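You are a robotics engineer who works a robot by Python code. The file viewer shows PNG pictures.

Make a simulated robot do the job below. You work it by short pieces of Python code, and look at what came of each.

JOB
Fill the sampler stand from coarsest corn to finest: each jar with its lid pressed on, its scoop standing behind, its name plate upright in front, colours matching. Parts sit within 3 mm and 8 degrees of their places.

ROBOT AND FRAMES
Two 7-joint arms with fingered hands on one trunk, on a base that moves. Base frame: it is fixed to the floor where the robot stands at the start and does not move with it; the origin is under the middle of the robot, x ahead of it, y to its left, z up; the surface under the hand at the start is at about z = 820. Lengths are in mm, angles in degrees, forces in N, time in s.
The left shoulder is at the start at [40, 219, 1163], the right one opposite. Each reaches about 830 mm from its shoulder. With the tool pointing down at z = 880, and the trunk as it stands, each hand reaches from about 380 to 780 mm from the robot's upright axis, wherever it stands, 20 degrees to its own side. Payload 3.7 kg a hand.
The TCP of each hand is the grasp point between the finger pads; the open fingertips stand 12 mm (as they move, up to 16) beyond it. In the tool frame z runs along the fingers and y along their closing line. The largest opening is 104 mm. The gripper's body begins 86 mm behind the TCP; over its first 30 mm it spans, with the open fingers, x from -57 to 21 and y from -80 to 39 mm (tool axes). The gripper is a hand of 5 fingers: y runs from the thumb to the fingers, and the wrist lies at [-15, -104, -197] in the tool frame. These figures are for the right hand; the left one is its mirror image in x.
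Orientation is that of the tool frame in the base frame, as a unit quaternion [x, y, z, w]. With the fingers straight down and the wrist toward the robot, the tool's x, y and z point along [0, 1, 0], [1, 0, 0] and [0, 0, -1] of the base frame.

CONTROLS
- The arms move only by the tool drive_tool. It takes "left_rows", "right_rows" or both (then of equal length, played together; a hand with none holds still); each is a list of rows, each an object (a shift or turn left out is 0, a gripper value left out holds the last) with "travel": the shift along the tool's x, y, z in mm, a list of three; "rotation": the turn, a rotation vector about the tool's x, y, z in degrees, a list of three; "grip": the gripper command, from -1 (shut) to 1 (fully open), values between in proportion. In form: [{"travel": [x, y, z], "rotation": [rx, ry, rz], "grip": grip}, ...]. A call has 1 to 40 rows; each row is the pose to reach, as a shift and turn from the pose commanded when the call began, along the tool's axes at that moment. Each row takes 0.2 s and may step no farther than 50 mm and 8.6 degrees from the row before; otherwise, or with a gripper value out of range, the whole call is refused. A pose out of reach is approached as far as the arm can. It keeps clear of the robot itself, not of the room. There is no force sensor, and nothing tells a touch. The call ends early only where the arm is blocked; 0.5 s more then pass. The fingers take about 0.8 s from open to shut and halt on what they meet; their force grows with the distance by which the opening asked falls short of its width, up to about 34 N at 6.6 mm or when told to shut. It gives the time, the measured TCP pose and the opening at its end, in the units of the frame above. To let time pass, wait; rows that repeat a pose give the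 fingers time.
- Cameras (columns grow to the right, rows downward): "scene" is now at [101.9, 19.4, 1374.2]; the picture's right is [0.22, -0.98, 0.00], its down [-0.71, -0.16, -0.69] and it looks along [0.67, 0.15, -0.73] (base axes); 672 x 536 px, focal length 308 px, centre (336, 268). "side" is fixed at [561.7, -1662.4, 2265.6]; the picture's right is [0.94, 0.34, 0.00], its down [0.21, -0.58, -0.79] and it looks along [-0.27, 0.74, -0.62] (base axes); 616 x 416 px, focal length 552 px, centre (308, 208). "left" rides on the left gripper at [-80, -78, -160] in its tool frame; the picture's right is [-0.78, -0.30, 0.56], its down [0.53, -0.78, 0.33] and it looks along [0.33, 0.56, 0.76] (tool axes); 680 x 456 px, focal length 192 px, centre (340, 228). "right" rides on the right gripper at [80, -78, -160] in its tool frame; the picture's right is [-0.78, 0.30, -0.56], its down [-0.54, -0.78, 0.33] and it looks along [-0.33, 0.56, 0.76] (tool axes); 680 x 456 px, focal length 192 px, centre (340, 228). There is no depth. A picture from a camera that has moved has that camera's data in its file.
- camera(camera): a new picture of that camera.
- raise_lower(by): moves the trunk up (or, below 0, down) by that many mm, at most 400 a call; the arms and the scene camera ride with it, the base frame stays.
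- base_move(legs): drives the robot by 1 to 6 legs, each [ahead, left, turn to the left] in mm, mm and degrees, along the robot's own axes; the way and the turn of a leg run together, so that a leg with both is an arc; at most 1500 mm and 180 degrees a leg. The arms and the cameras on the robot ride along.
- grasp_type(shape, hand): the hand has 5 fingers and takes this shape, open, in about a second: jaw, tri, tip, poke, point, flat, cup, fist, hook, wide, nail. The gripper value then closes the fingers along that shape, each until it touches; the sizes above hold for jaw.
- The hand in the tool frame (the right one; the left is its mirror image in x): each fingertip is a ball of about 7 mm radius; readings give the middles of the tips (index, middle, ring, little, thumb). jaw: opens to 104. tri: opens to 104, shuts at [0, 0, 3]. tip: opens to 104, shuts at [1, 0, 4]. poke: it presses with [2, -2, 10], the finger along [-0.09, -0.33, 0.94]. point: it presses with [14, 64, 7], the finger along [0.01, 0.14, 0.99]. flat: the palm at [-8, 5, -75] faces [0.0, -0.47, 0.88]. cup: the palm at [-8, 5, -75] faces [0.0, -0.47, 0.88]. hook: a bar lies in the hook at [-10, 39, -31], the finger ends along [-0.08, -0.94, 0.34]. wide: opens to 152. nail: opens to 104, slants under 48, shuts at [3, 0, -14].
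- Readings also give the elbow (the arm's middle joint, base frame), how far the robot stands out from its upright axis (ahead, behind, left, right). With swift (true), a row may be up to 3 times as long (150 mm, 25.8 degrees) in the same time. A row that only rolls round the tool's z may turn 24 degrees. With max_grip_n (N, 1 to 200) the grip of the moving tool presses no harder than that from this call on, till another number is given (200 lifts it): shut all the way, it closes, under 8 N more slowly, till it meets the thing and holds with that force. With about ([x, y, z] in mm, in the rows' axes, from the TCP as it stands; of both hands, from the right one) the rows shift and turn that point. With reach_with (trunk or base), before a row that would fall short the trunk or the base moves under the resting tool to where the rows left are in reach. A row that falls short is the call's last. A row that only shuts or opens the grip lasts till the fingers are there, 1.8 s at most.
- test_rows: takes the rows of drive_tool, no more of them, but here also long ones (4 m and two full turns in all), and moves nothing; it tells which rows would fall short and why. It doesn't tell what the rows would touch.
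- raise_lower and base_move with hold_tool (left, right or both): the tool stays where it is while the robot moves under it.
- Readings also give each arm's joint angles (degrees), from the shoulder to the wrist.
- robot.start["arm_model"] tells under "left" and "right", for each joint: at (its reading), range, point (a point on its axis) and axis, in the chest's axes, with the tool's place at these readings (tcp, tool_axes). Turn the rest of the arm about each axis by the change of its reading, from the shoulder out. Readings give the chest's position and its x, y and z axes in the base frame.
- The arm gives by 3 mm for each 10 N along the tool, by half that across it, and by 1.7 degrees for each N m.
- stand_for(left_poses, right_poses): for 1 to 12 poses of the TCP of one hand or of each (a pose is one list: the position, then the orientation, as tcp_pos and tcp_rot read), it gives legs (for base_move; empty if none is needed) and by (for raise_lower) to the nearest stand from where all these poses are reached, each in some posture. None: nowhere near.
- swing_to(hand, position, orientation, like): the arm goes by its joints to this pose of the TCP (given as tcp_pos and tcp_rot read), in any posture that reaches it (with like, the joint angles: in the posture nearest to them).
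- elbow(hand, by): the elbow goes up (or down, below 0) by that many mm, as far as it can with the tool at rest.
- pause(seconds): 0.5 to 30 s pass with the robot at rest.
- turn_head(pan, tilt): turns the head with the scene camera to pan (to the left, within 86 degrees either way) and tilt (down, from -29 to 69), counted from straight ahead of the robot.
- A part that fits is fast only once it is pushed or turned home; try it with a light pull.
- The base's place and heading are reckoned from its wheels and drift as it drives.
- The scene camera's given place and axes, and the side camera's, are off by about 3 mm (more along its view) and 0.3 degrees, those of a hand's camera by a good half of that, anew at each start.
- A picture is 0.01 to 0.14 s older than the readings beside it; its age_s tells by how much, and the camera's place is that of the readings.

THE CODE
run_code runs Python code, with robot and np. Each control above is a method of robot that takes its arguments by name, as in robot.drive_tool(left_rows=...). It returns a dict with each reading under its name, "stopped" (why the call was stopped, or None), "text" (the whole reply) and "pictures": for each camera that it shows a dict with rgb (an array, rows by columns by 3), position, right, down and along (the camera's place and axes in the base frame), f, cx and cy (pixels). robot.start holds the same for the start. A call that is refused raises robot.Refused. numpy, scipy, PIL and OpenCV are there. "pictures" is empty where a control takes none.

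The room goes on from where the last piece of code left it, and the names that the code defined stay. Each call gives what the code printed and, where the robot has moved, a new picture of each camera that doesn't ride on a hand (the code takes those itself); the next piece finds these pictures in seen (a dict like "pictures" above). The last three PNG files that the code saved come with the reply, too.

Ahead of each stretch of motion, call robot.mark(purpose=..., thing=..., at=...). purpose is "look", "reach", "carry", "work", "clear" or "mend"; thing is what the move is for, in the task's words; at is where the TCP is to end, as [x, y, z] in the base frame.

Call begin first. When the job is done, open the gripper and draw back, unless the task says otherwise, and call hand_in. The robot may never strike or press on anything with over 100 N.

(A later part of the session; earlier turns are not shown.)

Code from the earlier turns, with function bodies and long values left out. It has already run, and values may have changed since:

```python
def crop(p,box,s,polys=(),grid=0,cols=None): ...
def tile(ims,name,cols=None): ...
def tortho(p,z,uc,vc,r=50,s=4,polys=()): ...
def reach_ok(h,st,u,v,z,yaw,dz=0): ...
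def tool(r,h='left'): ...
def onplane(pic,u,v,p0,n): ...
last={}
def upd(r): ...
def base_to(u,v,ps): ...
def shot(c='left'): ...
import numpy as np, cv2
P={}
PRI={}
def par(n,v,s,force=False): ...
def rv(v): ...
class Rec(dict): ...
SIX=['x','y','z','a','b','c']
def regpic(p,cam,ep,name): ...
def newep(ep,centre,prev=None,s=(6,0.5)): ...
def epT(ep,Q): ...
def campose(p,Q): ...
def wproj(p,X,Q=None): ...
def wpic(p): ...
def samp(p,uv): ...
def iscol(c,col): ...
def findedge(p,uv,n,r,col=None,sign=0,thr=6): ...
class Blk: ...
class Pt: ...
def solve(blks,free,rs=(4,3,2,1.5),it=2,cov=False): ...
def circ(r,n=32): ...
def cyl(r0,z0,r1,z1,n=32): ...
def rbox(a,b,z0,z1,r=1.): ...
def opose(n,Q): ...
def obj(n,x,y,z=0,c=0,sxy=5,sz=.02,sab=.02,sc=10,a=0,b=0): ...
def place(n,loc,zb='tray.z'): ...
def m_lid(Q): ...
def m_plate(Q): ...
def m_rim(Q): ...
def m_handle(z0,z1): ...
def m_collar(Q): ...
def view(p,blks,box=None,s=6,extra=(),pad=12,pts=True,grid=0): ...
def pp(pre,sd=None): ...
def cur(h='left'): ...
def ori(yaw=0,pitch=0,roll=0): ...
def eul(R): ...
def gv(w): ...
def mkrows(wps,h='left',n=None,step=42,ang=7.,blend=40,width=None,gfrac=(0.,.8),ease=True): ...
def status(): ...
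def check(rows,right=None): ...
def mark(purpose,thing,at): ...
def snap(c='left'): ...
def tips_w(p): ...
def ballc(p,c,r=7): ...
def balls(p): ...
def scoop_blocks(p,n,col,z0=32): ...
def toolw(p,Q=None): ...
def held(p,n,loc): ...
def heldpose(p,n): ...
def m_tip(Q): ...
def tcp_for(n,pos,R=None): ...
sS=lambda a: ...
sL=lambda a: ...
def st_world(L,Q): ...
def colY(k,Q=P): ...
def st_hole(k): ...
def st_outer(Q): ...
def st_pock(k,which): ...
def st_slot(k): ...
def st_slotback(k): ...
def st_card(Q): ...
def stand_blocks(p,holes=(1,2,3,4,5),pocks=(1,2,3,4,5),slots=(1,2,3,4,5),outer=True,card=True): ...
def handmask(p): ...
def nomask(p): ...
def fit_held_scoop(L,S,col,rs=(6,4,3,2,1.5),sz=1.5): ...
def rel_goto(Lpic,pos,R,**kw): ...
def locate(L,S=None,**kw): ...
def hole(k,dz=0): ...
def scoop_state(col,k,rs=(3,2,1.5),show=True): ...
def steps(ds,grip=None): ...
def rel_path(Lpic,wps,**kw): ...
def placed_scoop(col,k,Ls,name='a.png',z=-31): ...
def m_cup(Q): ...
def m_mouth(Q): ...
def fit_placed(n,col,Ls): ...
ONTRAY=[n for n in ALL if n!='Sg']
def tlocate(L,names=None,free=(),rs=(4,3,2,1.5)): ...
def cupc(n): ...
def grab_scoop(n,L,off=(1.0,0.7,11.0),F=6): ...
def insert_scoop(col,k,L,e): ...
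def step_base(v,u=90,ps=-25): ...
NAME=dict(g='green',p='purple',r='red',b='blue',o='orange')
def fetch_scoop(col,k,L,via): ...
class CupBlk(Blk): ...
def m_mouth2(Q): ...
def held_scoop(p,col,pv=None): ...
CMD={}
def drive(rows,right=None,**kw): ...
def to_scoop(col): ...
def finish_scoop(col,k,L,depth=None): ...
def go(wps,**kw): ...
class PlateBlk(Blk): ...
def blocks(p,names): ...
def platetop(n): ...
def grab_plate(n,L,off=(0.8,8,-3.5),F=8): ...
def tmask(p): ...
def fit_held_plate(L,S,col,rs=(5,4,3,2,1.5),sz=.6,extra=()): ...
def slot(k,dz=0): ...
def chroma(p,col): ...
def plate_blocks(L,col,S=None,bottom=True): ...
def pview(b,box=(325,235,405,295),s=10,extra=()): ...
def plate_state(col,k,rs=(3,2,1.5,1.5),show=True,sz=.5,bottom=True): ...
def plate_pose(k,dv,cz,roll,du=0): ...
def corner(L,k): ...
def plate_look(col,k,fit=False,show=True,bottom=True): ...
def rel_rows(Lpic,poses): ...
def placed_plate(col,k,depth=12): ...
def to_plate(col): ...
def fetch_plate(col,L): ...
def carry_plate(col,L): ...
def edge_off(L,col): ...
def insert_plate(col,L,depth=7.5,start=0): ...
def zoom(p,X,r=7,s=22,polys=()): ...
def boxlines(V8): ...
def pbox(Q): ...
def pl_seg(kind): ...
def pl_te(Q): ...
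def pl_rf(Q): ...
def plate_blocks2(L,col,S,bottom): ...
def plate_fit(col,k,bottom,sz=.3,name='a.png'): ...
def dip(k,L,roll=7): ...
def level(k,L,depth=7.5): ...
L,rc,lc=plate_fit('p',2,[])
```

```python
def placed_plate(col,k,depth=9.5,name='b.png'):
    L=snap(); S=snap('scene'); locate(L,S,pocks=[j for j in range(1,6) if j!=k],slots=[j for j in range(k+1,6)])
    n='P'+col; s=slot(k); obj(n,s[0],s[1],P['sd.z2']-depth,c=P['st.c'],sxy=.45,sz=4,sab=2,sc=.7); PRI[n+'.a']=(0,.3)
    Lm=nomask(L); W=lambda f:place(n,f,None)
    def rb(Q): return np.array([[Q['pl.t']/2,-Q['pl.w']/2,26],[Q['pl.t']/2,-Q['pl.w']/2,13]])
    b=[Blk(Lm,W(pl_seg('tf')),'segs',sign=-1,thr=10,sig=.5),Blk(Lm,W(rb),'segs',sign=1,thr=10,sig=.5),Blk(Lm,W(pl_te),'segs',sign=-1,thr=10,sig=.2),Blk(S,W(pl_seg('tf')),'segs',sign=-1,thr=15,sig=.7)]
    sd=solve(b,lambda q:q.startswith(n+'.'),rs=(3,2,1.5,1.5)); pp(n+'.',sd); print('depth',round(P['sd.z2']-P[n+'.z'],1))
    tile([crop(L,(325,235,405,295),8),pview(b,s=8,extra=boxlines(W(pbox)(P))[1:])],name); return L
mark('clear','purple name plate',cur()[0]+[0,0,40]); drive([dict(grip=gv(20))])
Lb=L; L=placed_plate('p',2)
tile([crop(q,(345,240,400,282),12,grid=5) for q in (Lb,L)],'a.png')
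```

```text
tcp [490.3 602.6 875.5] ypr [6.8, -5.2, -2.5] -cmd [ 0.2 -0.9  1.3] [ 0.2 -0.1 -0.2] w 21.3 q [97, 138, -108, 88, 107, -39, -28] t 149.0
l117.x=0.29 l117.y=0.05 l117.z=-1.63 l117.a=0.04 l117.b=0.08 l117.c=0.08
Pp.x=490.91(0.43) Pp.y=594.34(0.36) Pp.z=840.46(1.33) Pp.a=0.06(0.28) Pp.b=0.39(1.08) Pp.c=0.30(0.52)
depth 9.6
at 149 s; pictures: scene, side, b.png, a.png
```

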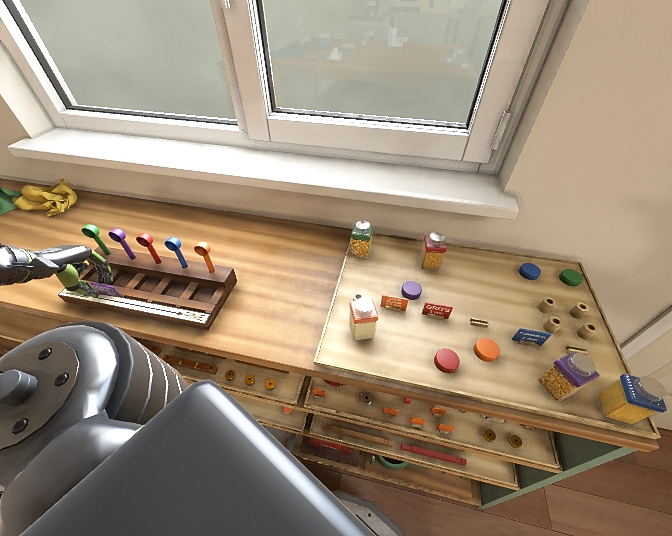

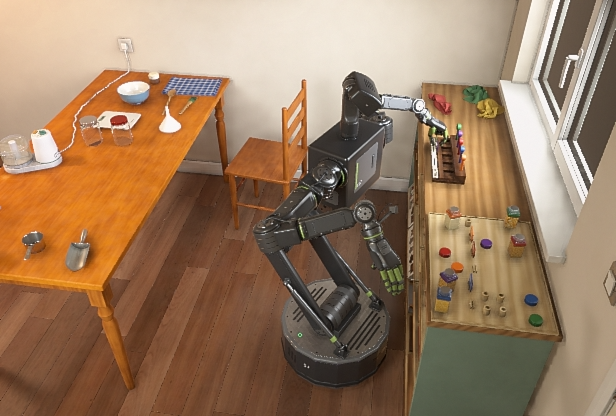

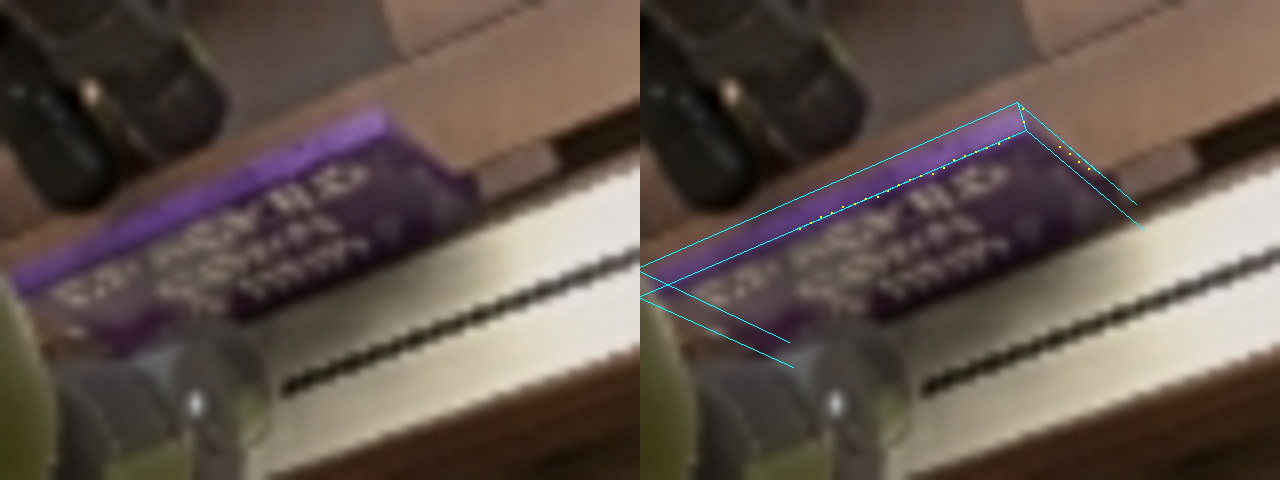

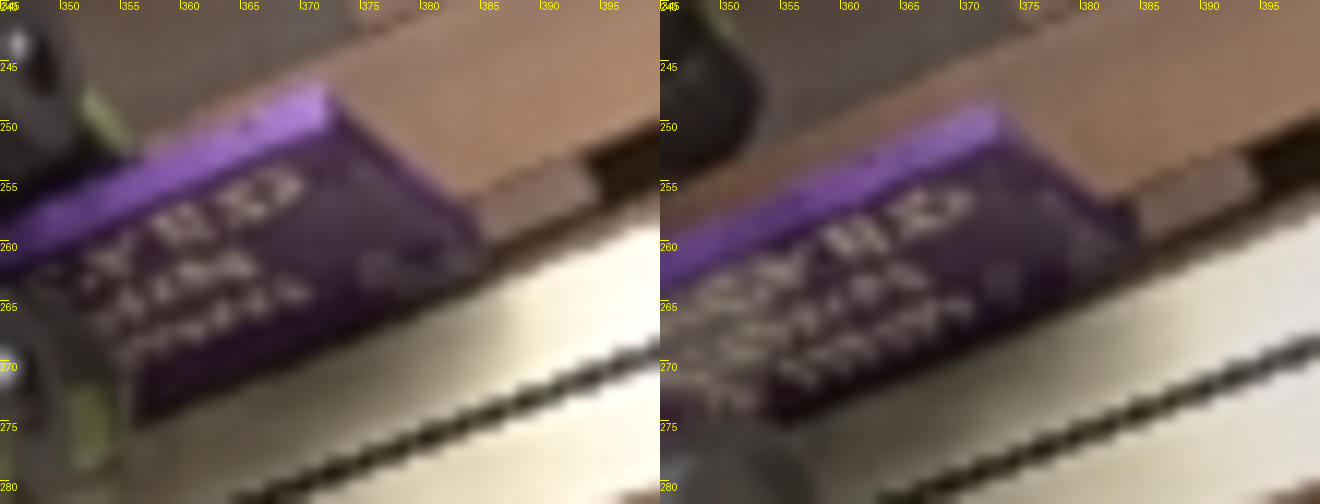

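```python
def carry_plate(col,L):
    k='gprbo'.index(col)+1; P['H.z']+=.7; P['H.a']+=1; pos,R=plate_pose(k,1.5,17,7); p=toolw(L)[0]
    w=[([p[0],p[1]+20,975],toolw(L)[1]),([612,255 if k<4 else 235,1000],R)]
    w.append(([497,min(440,pos[1]-25),995 if k<5 else 1000],R)); w.append((pos,R))
    rows=rel_path(L,w,step=46,blend=55); t=robot.test_rows(left_rows=rows)['text']
    if not t.startswith('every'): print(t); return
    drive(rows); return plate_fit(col,k,[('bf','c')],sz=.8)[0]
L=to_plate('r')
if L is not None: L=fetch_plate('r',L)
if L is not None and abs(P['H.c'])<10 and abs(P['H.a'])<8: L=carry_plate('r',L)
```

```text
tcp [ 608.4 -102.   895.1] ypr [0.1, 0.3, 0.2] -cmd [-2.9 -0.5 -3.3] [ 0.3  0.2 -0.1] w 21.3 q [67, 32, -75, 106, 35, -100, 90] t 154.7
l119.x=0.55 l119.y=-0.54 l119.z=-0.08 l119.a=0.06 l119.b=0.12 l119.c=-0.01
tool [ 608.8 -102.4  896.1] [0.1 0.2 0.2]
tcp [ 608.6 -102.1  860.7] ypr [-0.4, 0.2, -0.1] -cmd [-2.9  0.1 -2.6] [ 0.2  0.3 -0.4] w 21.3 q [64, 32, -77, 104, 31, -96, 91] t 155.9
l120.x=0.76 l120.y=0.33 l120.z=-0.50 l120.a=0.11 l120.b=-0.08 l120.c=0.01
tool [ 609.2 -103.   861.2] [-0.3  0.1 -0. ]
err [-0.3  0.1 -0.1]
tcp [ 608.8 -102.5  860.5] ypr [-0.4, 0.2, -0.1] -cmd [-2.7 -0.2 -2.8] [ 0.2  0.3 -0.4] w 1.9 q [64, 31, -77, 104, 31, -96, 91] t 157.2
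[[-9.2, 7.0, 3.9], [8.8, 6.3, 3.8], [25.4, -7.0, -56.7], [36.5, -7.9, -63.3], [0.9, -8.8, 2.9]]
l121.x=0.70 l121.y=0.42 l121.z=-0.61 l121.a=0.12 l121.b=-0.08 l121.c=0.01
tool [ 609.5 -103.3  861. ] [-0.3  0.1 -0. ]
H.x=-1.21 H.y=-7.91 H.z=-34.87 H.a=0.00 H.b=0.00 H.c=0.00
tcp [ 609.5 -102.7  896.9] ypr [-0.4, 0.2, -0.1] -cmd [-1.9 -0.6 -1.4] [ 0.2  0.3 -0.4] w 1.9 q [67, 32, -75, 106, 34, -99, 90] t 158.5
l122.x=0.69 l122.y=-0.56 l122.z=-0.63 l122.a=-0.01 l122.b=0.07 l122.c=-0.02
tool [ 608.9 -103.3  896.5] [-0.3  0.1 -0.1]
H.x=-0.61(0.28) H.y=-6.96(0.49) H.z=-34.86(0.60) H.a=-0.52(0.92) H.b=2.69(0.39) H.c=2.05(0.77)
tcp [486.5 531.8 904.4] ypr [-1.2, -2.8, 6.5] -cmd [-2.5  0.9  0.4] [ 0.3  0.  -0.1] w 1.3 q [78, 139, -103, 109, 91, -27, -9] t 163.7
l123.x=-0.59 l123.y=-1.36 l123.z=-0.80 l123.a=-0.14 l123.b=0.16 l123.c=0.02
H.x=0.27(0.34) H.y=-6.14(0.39) H.z=-33.84(0.76) H.a=1.32(0.59) H.b=1.90(0.30) H.c=3.51(0.60)
right corner [-2.01, 2.0, 17.91] left corner [-3.66, 1.48, 25.33]
at 164 s; pictures: scene, side, c.png, a.png
```

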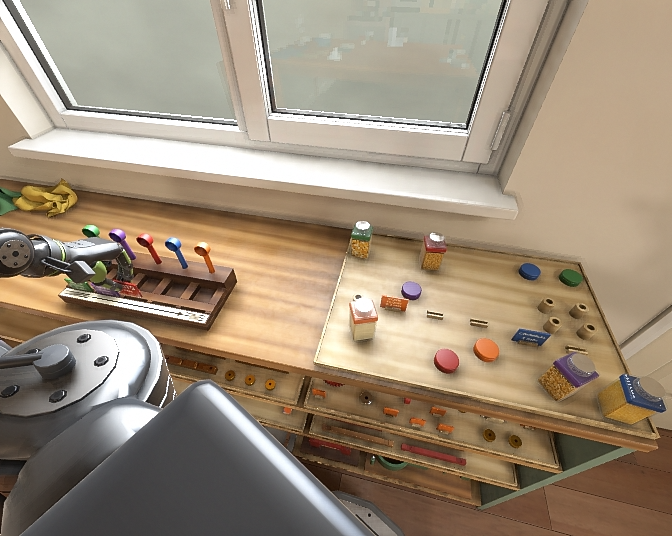

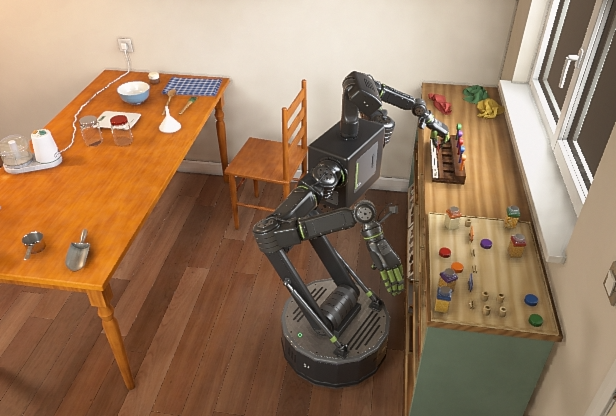

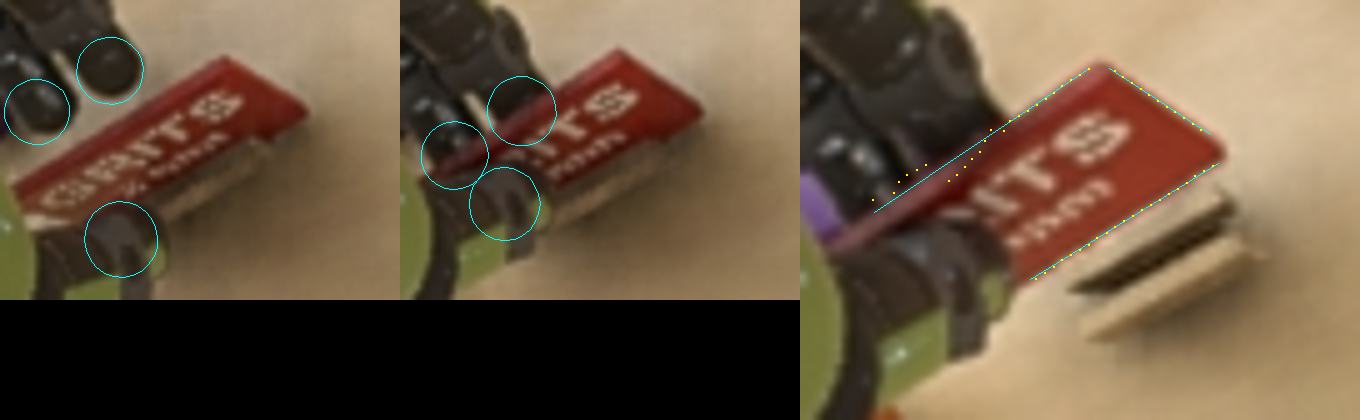

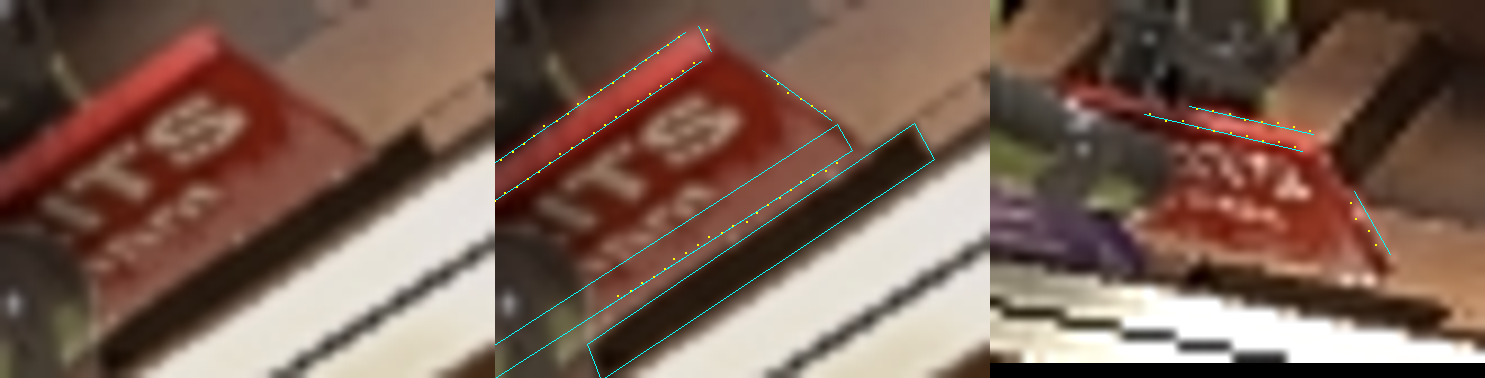

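```python
P['H.x']=-1.0; P['H.b']=3.7
def lower_plate(col,L):
    k='gprbo'.index(col)+1
    drive(rel_path(L,[plate_pose(k,1.5,3.0,7,-.4)],n=4))
    return plate_fit(col,k,[('bfr','l')])
L,rc,lc=lower_plate('r',L)
```

```text
tcp [491.3 531.1 889.2] ypr [-3.1, -3.7, 5.6] -cmd [-0.9  0.3  0.4] [ 0.2  0.2 -0.3] w 1.3 q [81, 138, -106, 107, 94, -26, -15] t 164.9
l125.x=-0.04 l125.y=-0.21 l125.z=-0.91 l125.a=-0.10 l125.b=0.18 l125.c=0.01
H.x=-1.85(0.27) H.y=-7.27(0.32) H.z=-33.81(0.29) H.a=-0.49(0.48) H.b=4.92(0.33) H.c=3.39(0.65)
right corner [-0.51, -0.04, 3.34] left corner [-0.37, -0.29, 8.57]
at 165 s; pictures: scene, side, a.png
```

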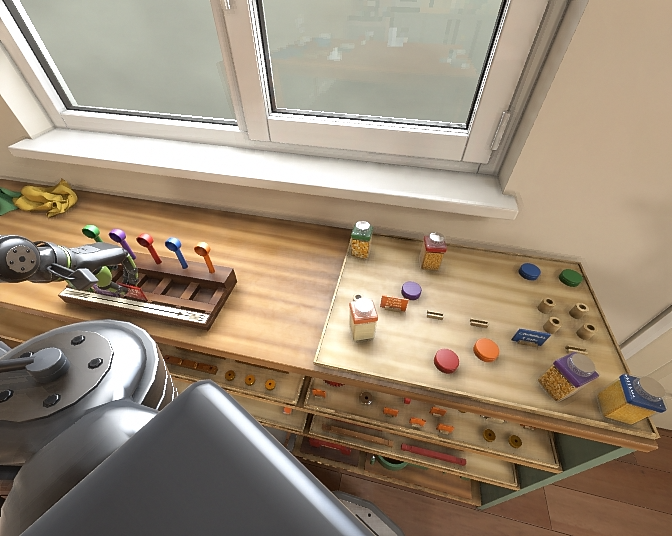

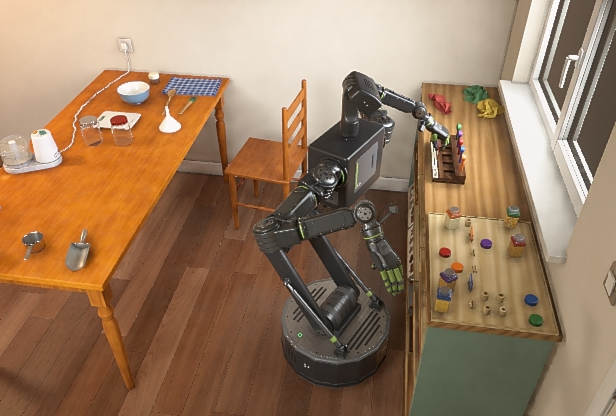

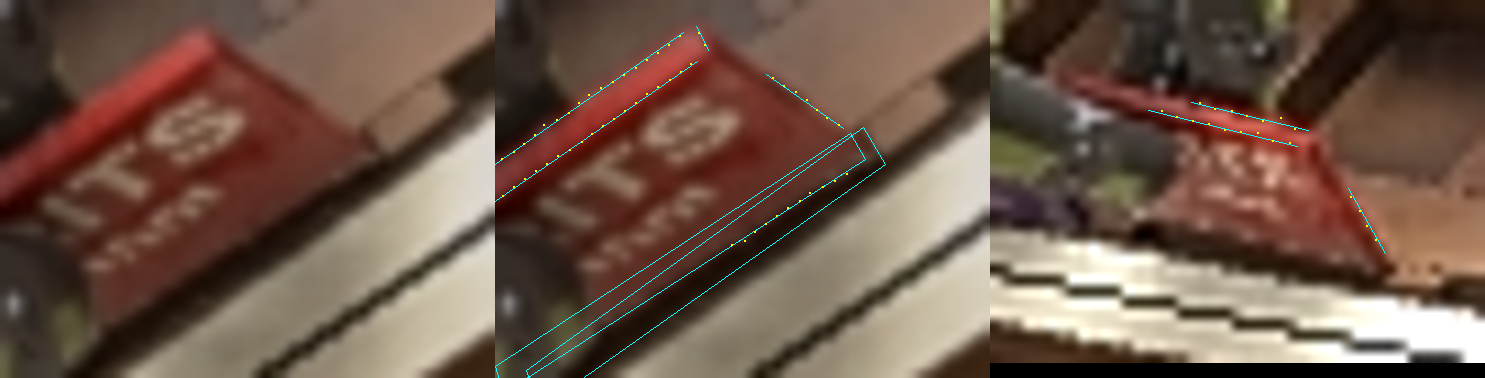

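```python
def dip(k,L,roll=7,dv=1.8): drive(rel_rows(L,[plate_pose(k,dv,1.2,roll,0),plate_pose(k,dv,-1.4,roll,.7),plate_pose(k,0,-4.3,roll,.5)]))
def seat_plate(col,L,roll):
    k='gprbo'.index(col)+1; a0=P['H.a']; z0=cur()[0][2]-CMD['p'][2]
    dip(k,L,roll); L,rc,lc=plate_fit(col,k,[],name='c.png')
    if rc[2]>-2.8 or abs(P['H.a']-a0)>1.5 or abs(rc[0])>1.3: print('NOT IN'); return L,False
    level(k,L,8.5); L,rc,lc=plate_fit(col,k,[])
    if max(rc[2],lc[2])>-6.3 or abs(rc[0])>1.5: print('NOT DOWN'); return L,False
    mark('clear',NAME[col]+' name plate',cur()[0]+[0,0,40]); drive([dict(grip=gv(20))])
    return placed_plate(col,k),True
L,ok=seat_plate('r',L,5.8)
```

```text
tcp [492.1 530.6 881.4] ypr [-3.0, -5.1, 5.7] -cmd [-0.4  0.1  0. ] [-0.1  0.1 -0.2] w 1.3 q [82, 138, -108, 107, 93, -24, -15] t 165.7
l127.x=-0.33 l127.y=-1.29 l127.z=-0.79 l127.a=-0.16 l127.b=0.10 l127.c=0.07
H.x=-2.20(0.42) H.y=-6.89(0.38) H.z=-33.78(0.29) H.a=0.52(0.59) H.b=5.43(0.61) H.c=3.28(0.67)
right corner [0.05, 0.13, -4.69] left corner [0.13, -0.24, 1.74]
tcp [491.9 534.1 872.7] ypr [-2.7, -5.5, -0.8] -cmd [-0.2 -0.6 -1. ] [ 0.   0.1 -0.3] w 1.3 q [90, 139, -110, 101, 106, -31, -28] t 166.8
l129.x=-0.43 l129.y=-1.62 l129.z=-0.15 l129.a=-0.14 l129.b=0.11 l129.c=-0.01
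H.x=-2.13(0.41) H.y=-7.09(0.37) H.z=-33.75(0.29) H.a=0.15(0.55) H.b=5.54(0.59) H.c=3.80(0.67)
right corner [-0.42, -0.38, -8.68] left corner [-0.84, -0.38, -8.93]
tcp [492.  534.  872.9] ypr [-2.7, -5.5, -0.8] -cmd [-0.1 -0.7 -0.8] [ 0.   0.1 -0.3] w 21.2 q [90, 139, -110, 101, 106, -31, -28] t 168.1
l131.x=-0.39 l131.y=-1.71 l131.z=-0.17 l131.a=-0.13 l131.b=0.11 l131.c=-0.00
Pr.x=491.80(0.43) Pr.y=526.47(0.31) Pr.z=841.16(1.51) Pr.a=-0.05(0.28) Pr.b=-0.56(1.38) Pr.c=0.71(0.53)
depth 8.9
at 168 s; pictures: scene, side, c.png, a.png, b.png
```

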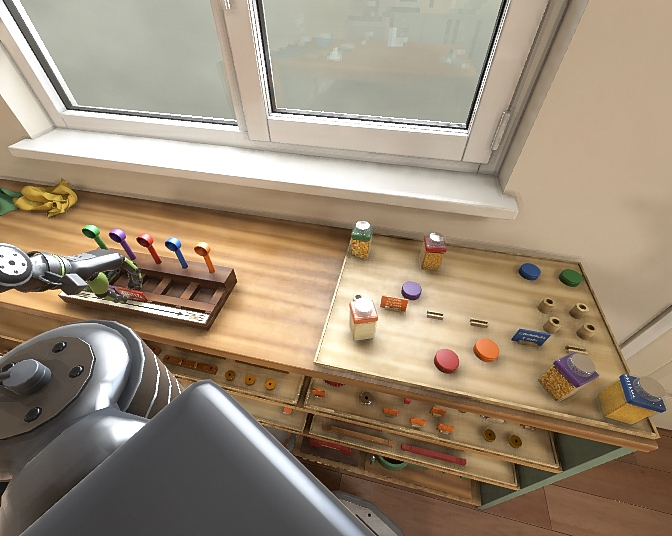

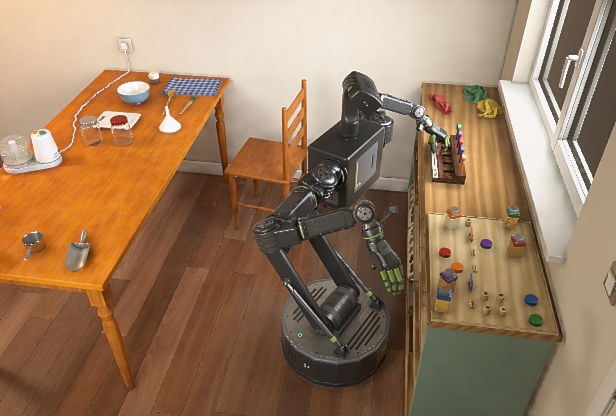

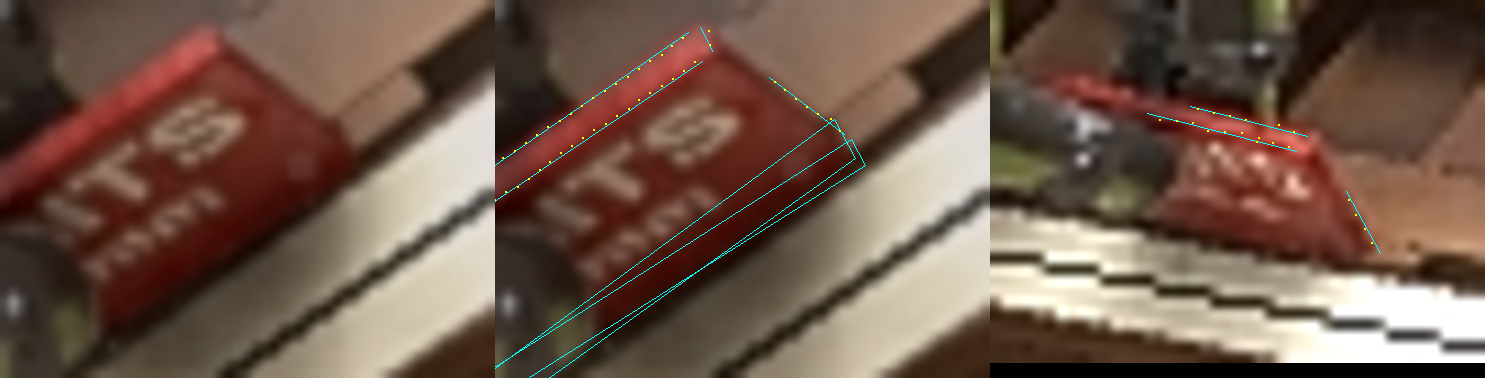

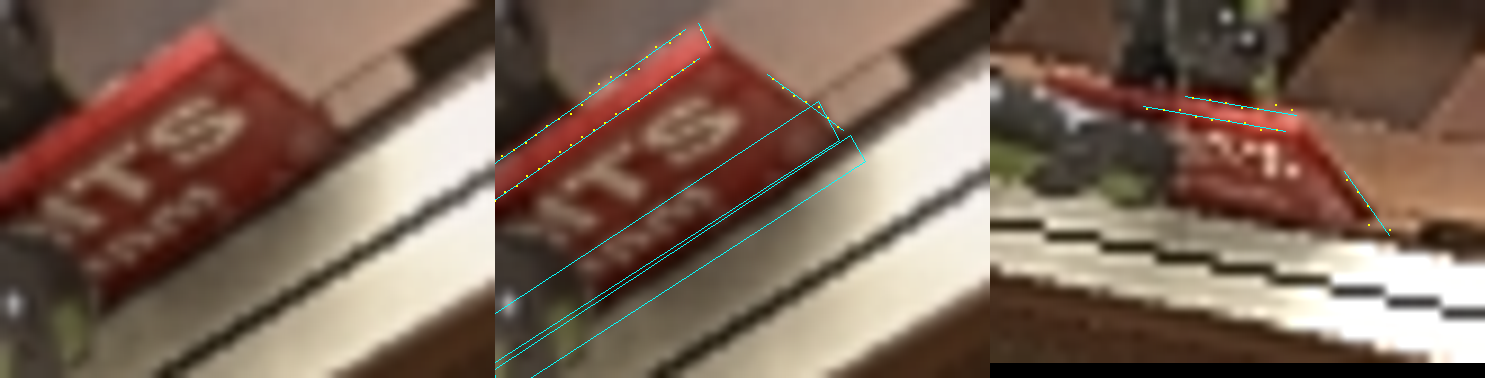

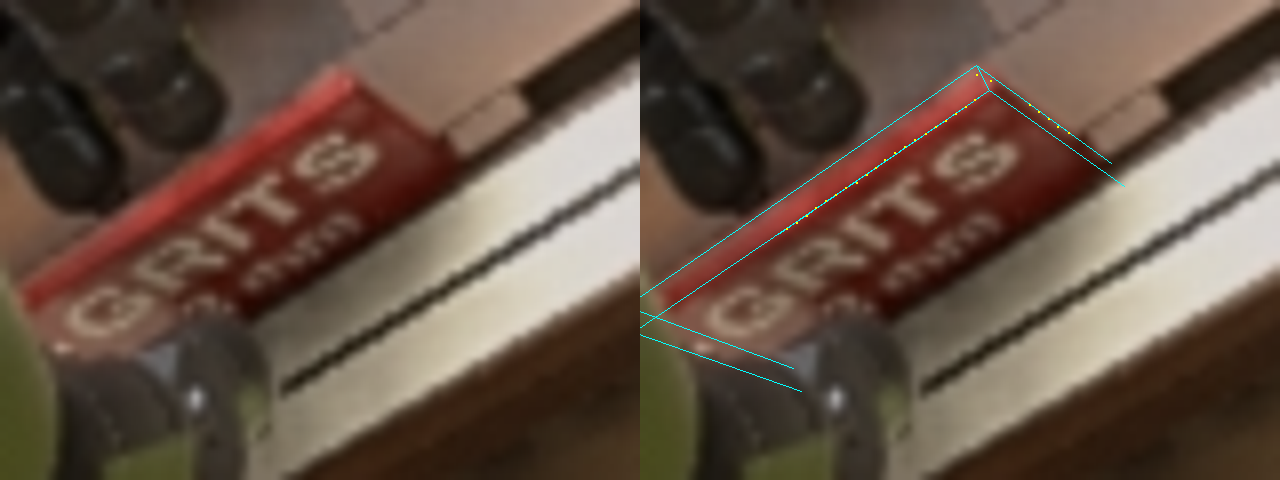

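```python
t=platetop('Pb')+[.8,8,0]; mark('reach','blue name plate',t+[0,0,-3.5])
p,R=cur()
if go([(p+[0,0,40],None),([495,440,985],ori(0)),([600,290,1000],ori(0)),([600,20,990],None),([t[0],t[1]+225,935],None)],blend=45):
    S=step_base(-225)
    L=snap(); tlocate(L)
    L=fetch_plate('b',L)
```

```text
tcp [587.4 -58.4 935.1] ypr [0.2, 0.1, 0.3] -cmd [-1.  -1.5 -1.4] [ 0.3  0.2 -0.1] w 21.2 q [64, 37, -66, 118, 36, -108, 88] t 173.0
base [  91.9 -227.3] -25.2 t 175.4
e5.u=-3.51 e5.v=1.51 e5.t=-0.40
tcp [ 588.3 -286.8  935.5] ypr [-0.05, 0.14, 0.18] w 21.2 q [64.3, 37.3, -66.5, 118.1, 36.5, -108.4, 88.2] elb [ 514.2   11.4 1056.2] t 175.4
l134.x=-0.52 l134.y=0.09 l134.z=-1.45 l134.a=0.00 l134.b=0.07 l134.c=0.02
tool [ 588.1 -288.4  935. ] [-0.   0.1  0.2]
tcp [ 585.7 -283.2  860.2] ypr [-0.0, 0.1, 0.2] -cmd [ 0.4 -1.6 -1.4] [0.2 0.1 0.3] w 21.2 q [56, 38, -71, 116, 28, -101, 90] t 176.6
l135.x=1.10 l135.y=-0.38 l135.z=-0.13 l135.a=-0.02 l135.b=0.05 l135.c=-0.05
tool [ 584.6 -282.9  861.1] [0.1 0.1 0.2]
err [ 0.5 -0.3 -0. ]
tcp [ 586.  -283.2  860.2] ypr [-0.0, 0.1, 0.2] -cmd [ 0.7 -1.6 -1.4] [0.2 0.1 0.3] w 1.0 q [56, 38, -71, 116, 28, -100, 90] t 178.3
[[-7.5, 5.8, 3.9], [8.2, 6.3, 3.8], [24.7, -7.3, -61.5], [35.8, -6.7, -66.0], [-0.3, -8.3, 2.0]]
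l136.x=1.23 l136.y=-0.56 l136.z=-0.06 l136.a=-0.04 l136.b=0.04 l136.c=-0.03
tool [ 585.  -282.9  861.1] [0.1 0.1 0.2]
H.x=-1.04 H.y=-8.19 H.z=-34.93 H.a=0.00 H.b=0.00 H.c=0.00
tcp [ 585.8 -281.9  894.7] ypr [-0.0, 0.1, 0.2] -cmd [ 0.6 -0.4 -1.9] [0.2 0.1 0.3] w 0.9 q [60, 38, -69, 118, 32, -104, 90] t 179.8
l137.x=-0.97 l137.y=0.60 l137.z=-1.05 l137.a=0.08 l137.b=0.15 l137.c=-0.06
tool [ 585.2 -283.1  895.7] [0.  0.1 0.2]
H.x=-1.42(0.27) H.y=-7.45(0.45) H.z=-34.93(0.60) H.a=-0.55(0.85) H.b=3.28(0.34) H.c=-1.47(0.68)
at 180 s; pictures: scene, side, c.png
```

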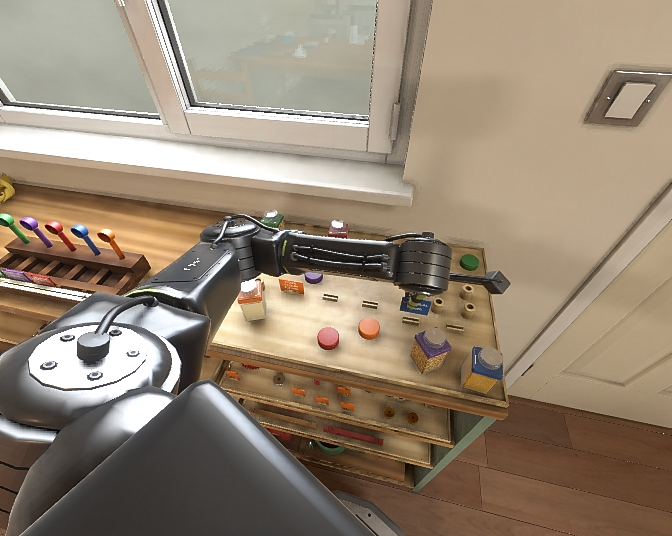

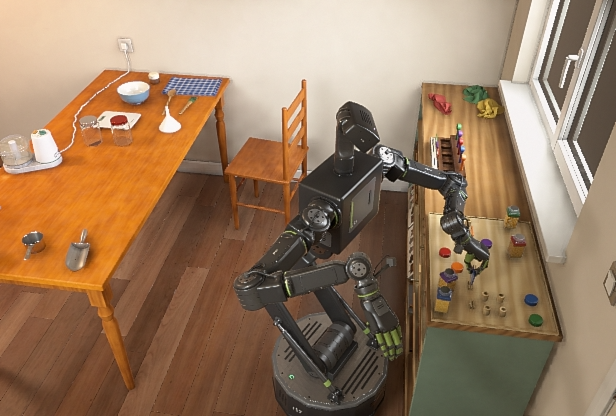

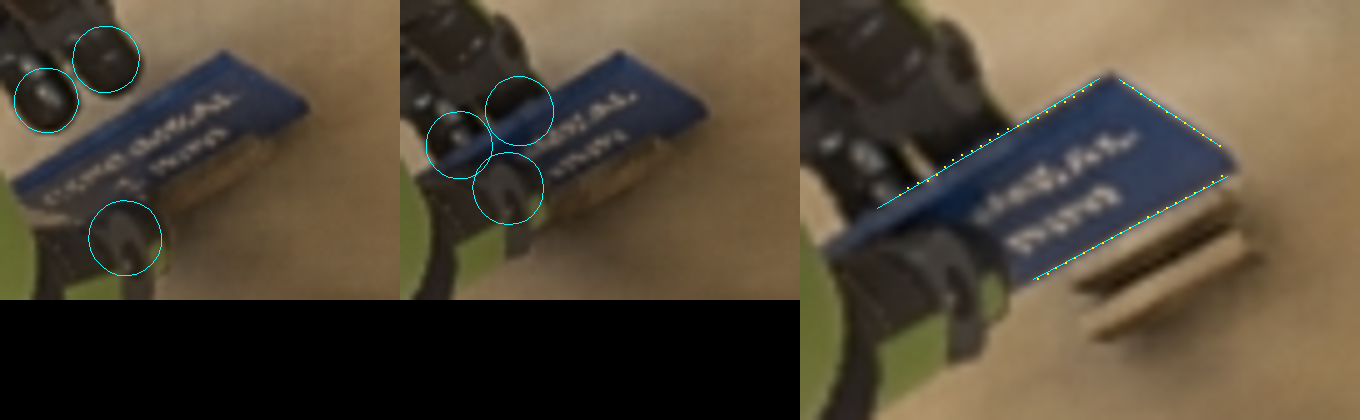

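```python
def carry_plate(col,L):
    k='gprbo'.index(col)+1; P['H.z']+=.8; P['H.a']+=1; P['H.b']+=1; pos,R=plate_pose(k,1.5,14,7); p=toolw(L)[0]
    w=[([p[0],p[1]+10,972],toolw(L)[1]),([615,max(70,p[1]+110),978],R),([500,min(320,pos[1]-70),960],R),(pos,R)]
    rows=rel_path(L,w,step=46,blend=55); t=robot.test_rows(left_rows=rows)['text']
    if not t.startswith('every'): print(t); return
    drive(rows); keep=P['H.x'],P['H.b']
    return plate_fit(col,k,[],sz=.6,name='c.png')[0]
L=carry_plate('b',L)
if L is not None: L,rc,lc=lower_plate('b',L)
```

```text
tcp [494.8 464.7 898.9] ypr [1.7, -4.5, 6.5] -cmd [-0.4 -0.3 -1.6] [-0.1 -0.2  0.1] w 0.9 q [95, 130, -105, 67, 119, -43, -52] t 184.7
l138.x=-1.03 l138.y=-0.50 l138.z=-0.53 l138.a=0.08 l138.b=0.05 l138.c=0.08
H.x=-2.22(0.46) H.y=-7.38(0.39) H.z=-33.86(0.56) H.a=0.35(0.55) H.b=4.75(0.61) H.c=-0.61(0.62)
right corner [3.0, 3.55, 11.79] left corner [2.35, 3.18, 18.19]
tcp [490.5 460.6 890.2] ypr [1.0, -4.4, 6.9] -cmd [-1.5 -2.  -1.8] [0.1 0.1 0.1] w 0.1 q [96, 131, -106, 69, 118, -42, -52] t 186.4
l140.x=0.41 l140.y=-0.72 l140.z=-1.52 l140.a=0.09 l140.b=0.05 l140.c=0.04
H.x=-3.31(0.26) H.y=-7.60(0.30) H.z=-33.87(0.29) H.a=1.31(0.50) H.b=6.65(0.34) H.c=3.04(0.61)
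right corner [-0.08, -0.33, 2.59] left corner [-3.53, -1.01, 10.56]
at 186 s; pictures: scene, side, c.png, a.png
```

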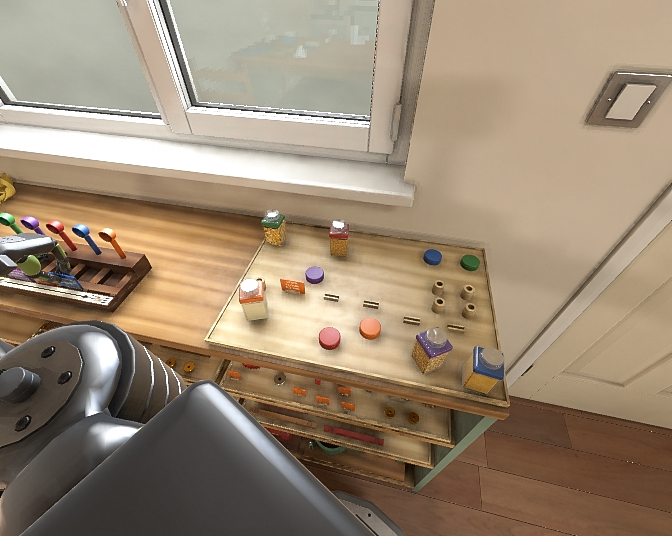

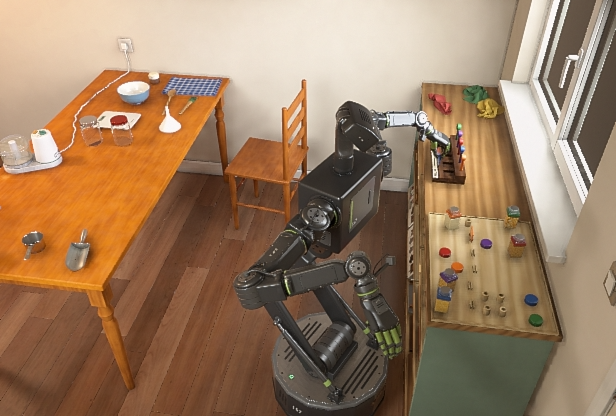

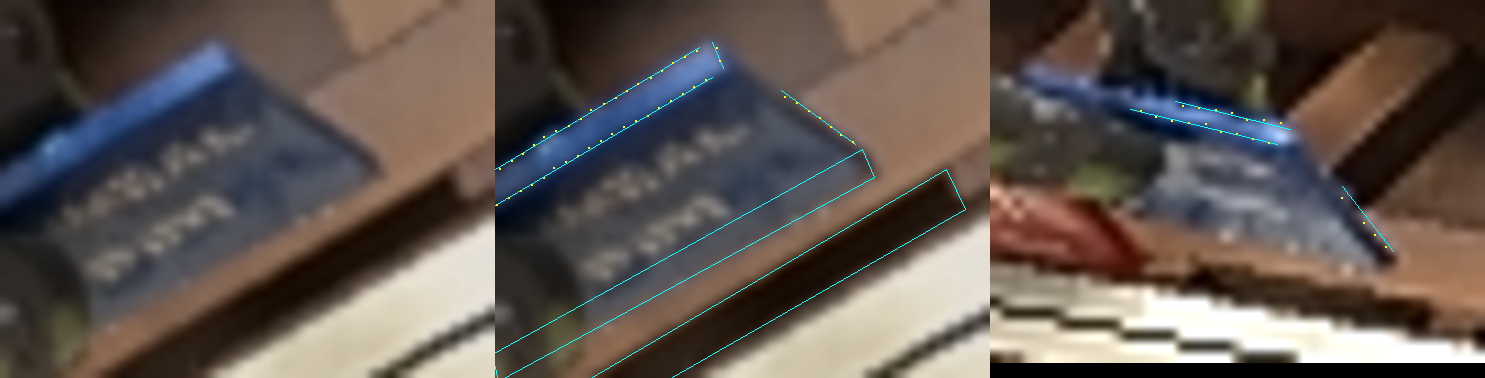

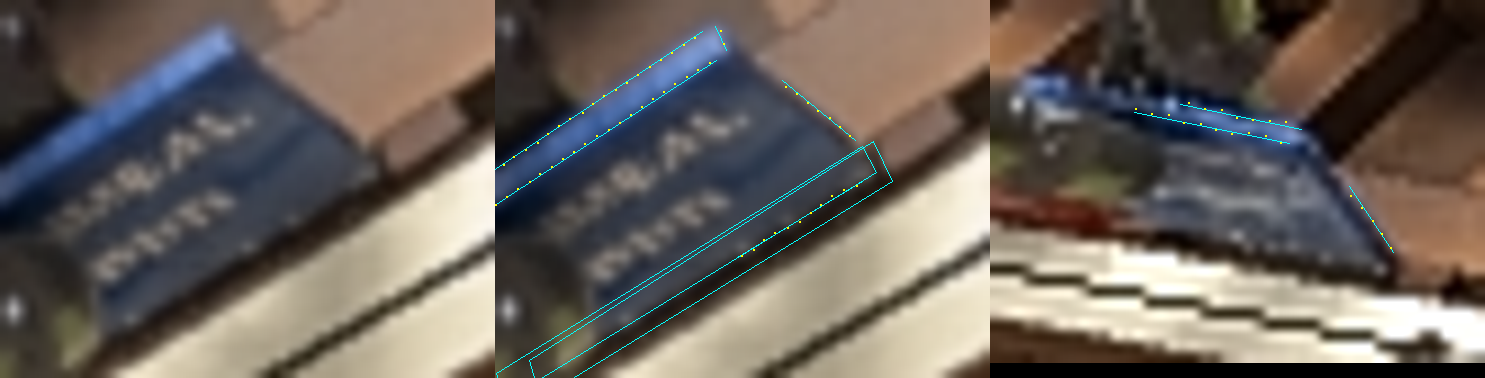

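```python
drive(rel_rows(L,[plate_pose(4,1.6,2.6,7.5,-.3)]))
L,rc,lc=plate_fit('b',4,[('bfr','l')],name='d.png'); print(last['left_fingertips'][:2],last['left_fingertips'][4])
if abs(rc[0]+.3)<1.2 and abs(lc[0]-rc[0])<1.5: L,ok=seat_plate('b',L,7.5)
```

```text
tcp [492.  464.5 888.6] ypr [-3.0, -6.8, 5.8] -cmd [-0.8 -0.6 -3. ] [-0.  -0.1 -0.2] w 0.1 q [100, 131, -106, 65, 120, -47, -60] t 187.0
l142.x=-0.54 l142.y=-0.50 l142.z=-0.42 l142.a=-0.01 l142.b=-0.04 l142.c=0.10
H.x=-3.39(0.25) H.y=-7.67(0.29) H.z=-33.83(0.29) H.a=0.81(0.50) H.b=6.62(0.34) H.c=3.07(0.60)
right corner [0.14, 0.96, 2.54] left corner [0.21, 0.53, 9.47]
[[-9.2, 6.8, 4.9], [8.5, 4.1, 4.7]] [0.1, -9.0, 2.7]
tcp [492.6 461.8 883.1] ypr [-2.9, -6.4, 6.2] -cmd [-0.6 -2.  -1.8] [ 0.  -0.1 -0.2] w 0.1 q [101, 130, -107, 65, 120, -46, -60] t 188.0
l144.x=-0.23 l144.y=-0.66 l144.z=-0.26 l144.a=-0.05 l144.b=0.03 l144.c=0.11
H.x=-3.37(0.39) H.y=-7.72(0.38) H.z=-33.76(0.29) H.a=-0.34(0.55) H.b=6.94(0.57) H.c=2.26(0.66)
right corner [0.24, 0.39, -3.72] left corner [1.18, 0.03, 2.49]
tcp [492.  466.  875.4] ypr [-1.7, -7.1, 0.1] -cmd [-0.  -1.6 -1. ] [ 0.1 -0.2 -0.3] w 0.1 q [106, 128, -108, 55, 124, -53, -63] t 189.1
l146.x=-0.80 l146.y=-0.62 l146.z=-1.52 l146.a=-0.06 l146.b=0.00 l146.c=0.01
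H.x=-3.55(0.40) H.y=-8.45(0.44) H.z=-33.69(0.29) H.a=-1.48(0.62) H.b=7.30(0.60) H.c=1.52(0.69)
right corner [-0.46, 0.2, -7.18] left corner [0.3, 0.19, -8.2]
tcp [491.7 466.2 875.2] ypr [-1.7, -7.0, -0.0] -cmd [-0.3 -1.4 -1.2] [ 0.  -0.1 -0.3] w 20.1 q [106, 128, -108, 55, 124, -53, -63] t 190.4
l148.x=-0.80 l148.y=-0.67 l148.z=-1.55 l148.a=-0.07 l148.b=0.01 l148.c=0.02
Pb.x=492.71(0.43) Pb.y=458.28(0.31) Pb.z=839.14(1.23) Pb.a=0.05(0.28) Pb.b=0.80(1.16) Pb.c=0.66(0.53)
depth 11.0
at 190 s; pictures: scene, side, c.png, a.png, b.png
```

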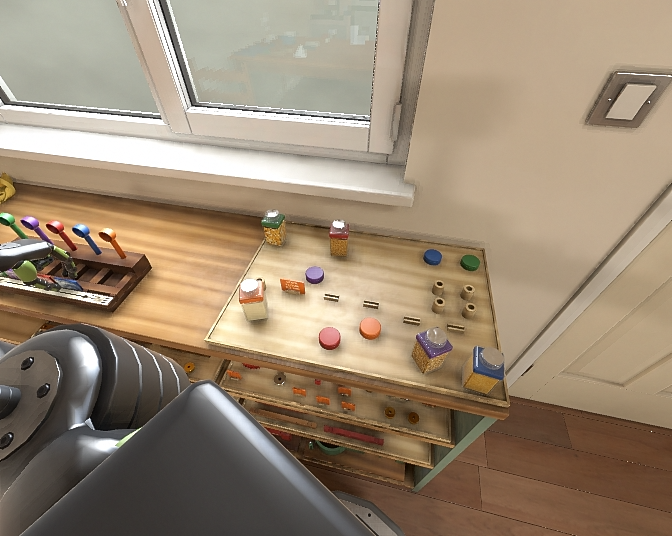

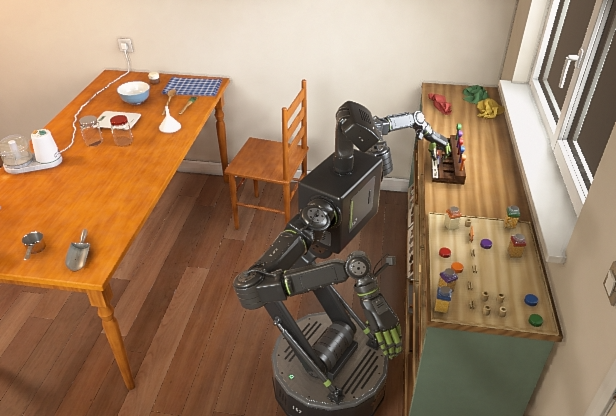

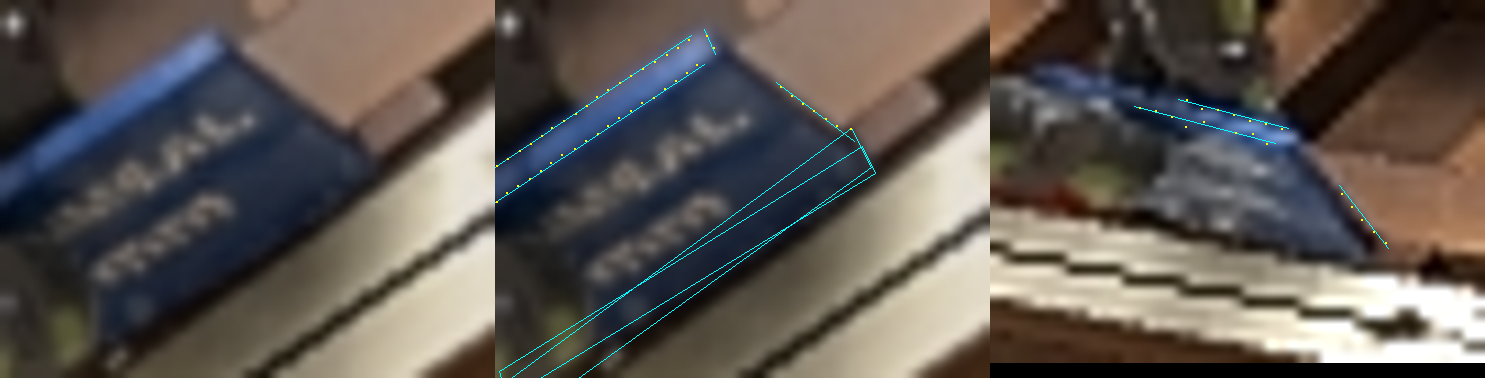

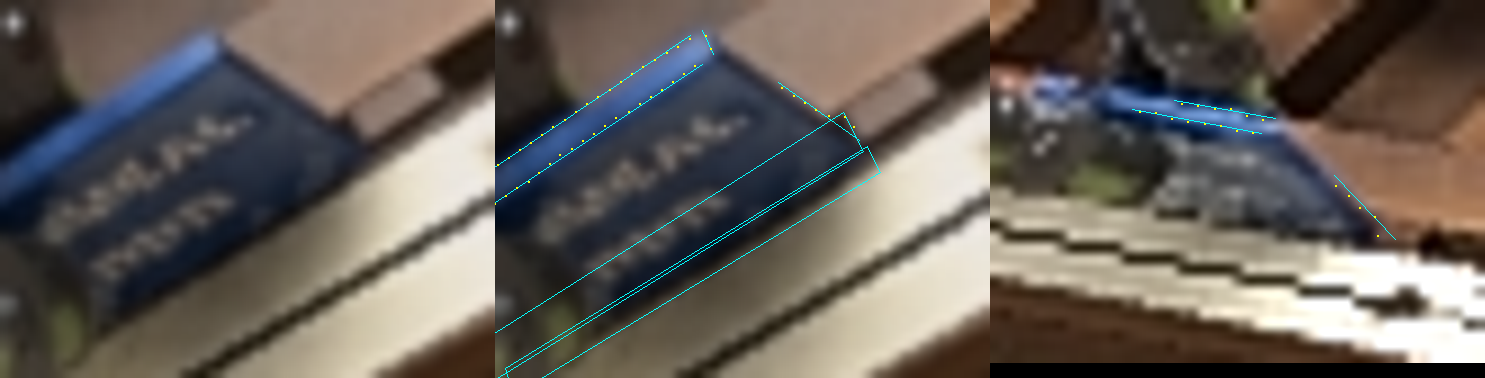

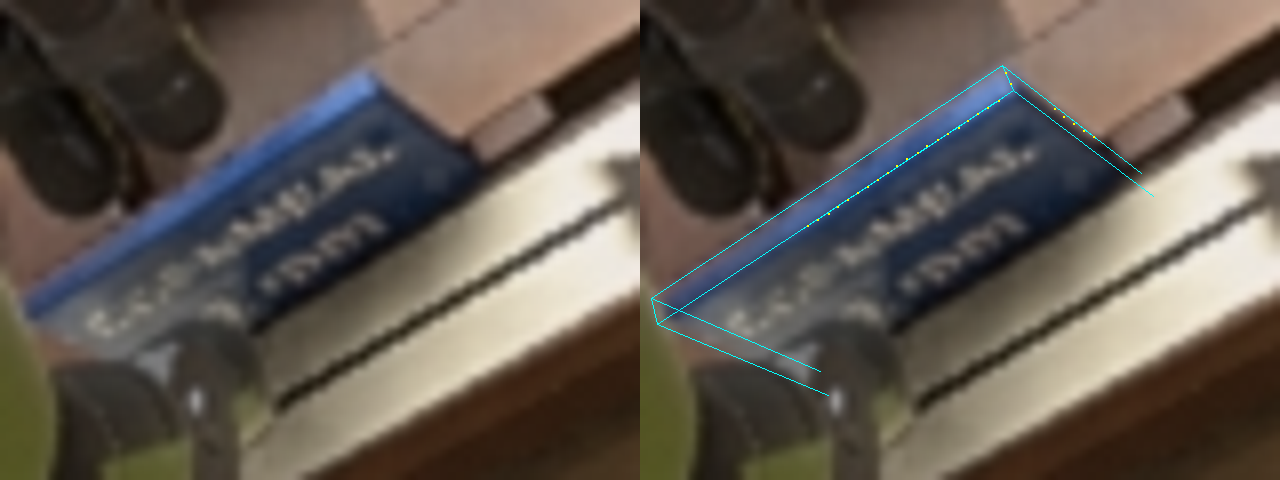

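```python
obj('Po',608.3,-21.1,sab=.1,sc=.1)
t=platetop('Po')+[.8,8,0]; mark('reach','orange name plate',t+[0,0,-3.5])
p,R=cur()
if go([(p+[0,0,42],None),([505,300,965],ori(0)),([612,90,965],None),([t[0]+1,t[1],945],None),([t[0],t[1],898],None)],blend=35):
    L=snap(); b=tlocate(L,[n for n in ONTRAY if n!='Po']); V=place('Po',pbox,'pl.z')(P)
    view(L,b,(320,215,440,340),7,boxlines(V)+balls(L)).save('a.png')
```

```text
tcp [613.  -14.3 898.4] ypr [0.3, -0.2, -0.0] -cmd [ 1.3 -3.2 -1. ] [ 0.  -0.2  0. ] w 20.1 q [39, 94, -57, 129, 44, -61, 77] t 194.9
l150.x=0.41 l150.y=0.77 l150.z=0.58 l150.a=0.13 l150.b=-0.01 l150.c=-0.02
tool [612.3 -14.1 898.3] [ 0.3 -0.2  0. ]
at 195 s; pictures: scene, side, a.png
```

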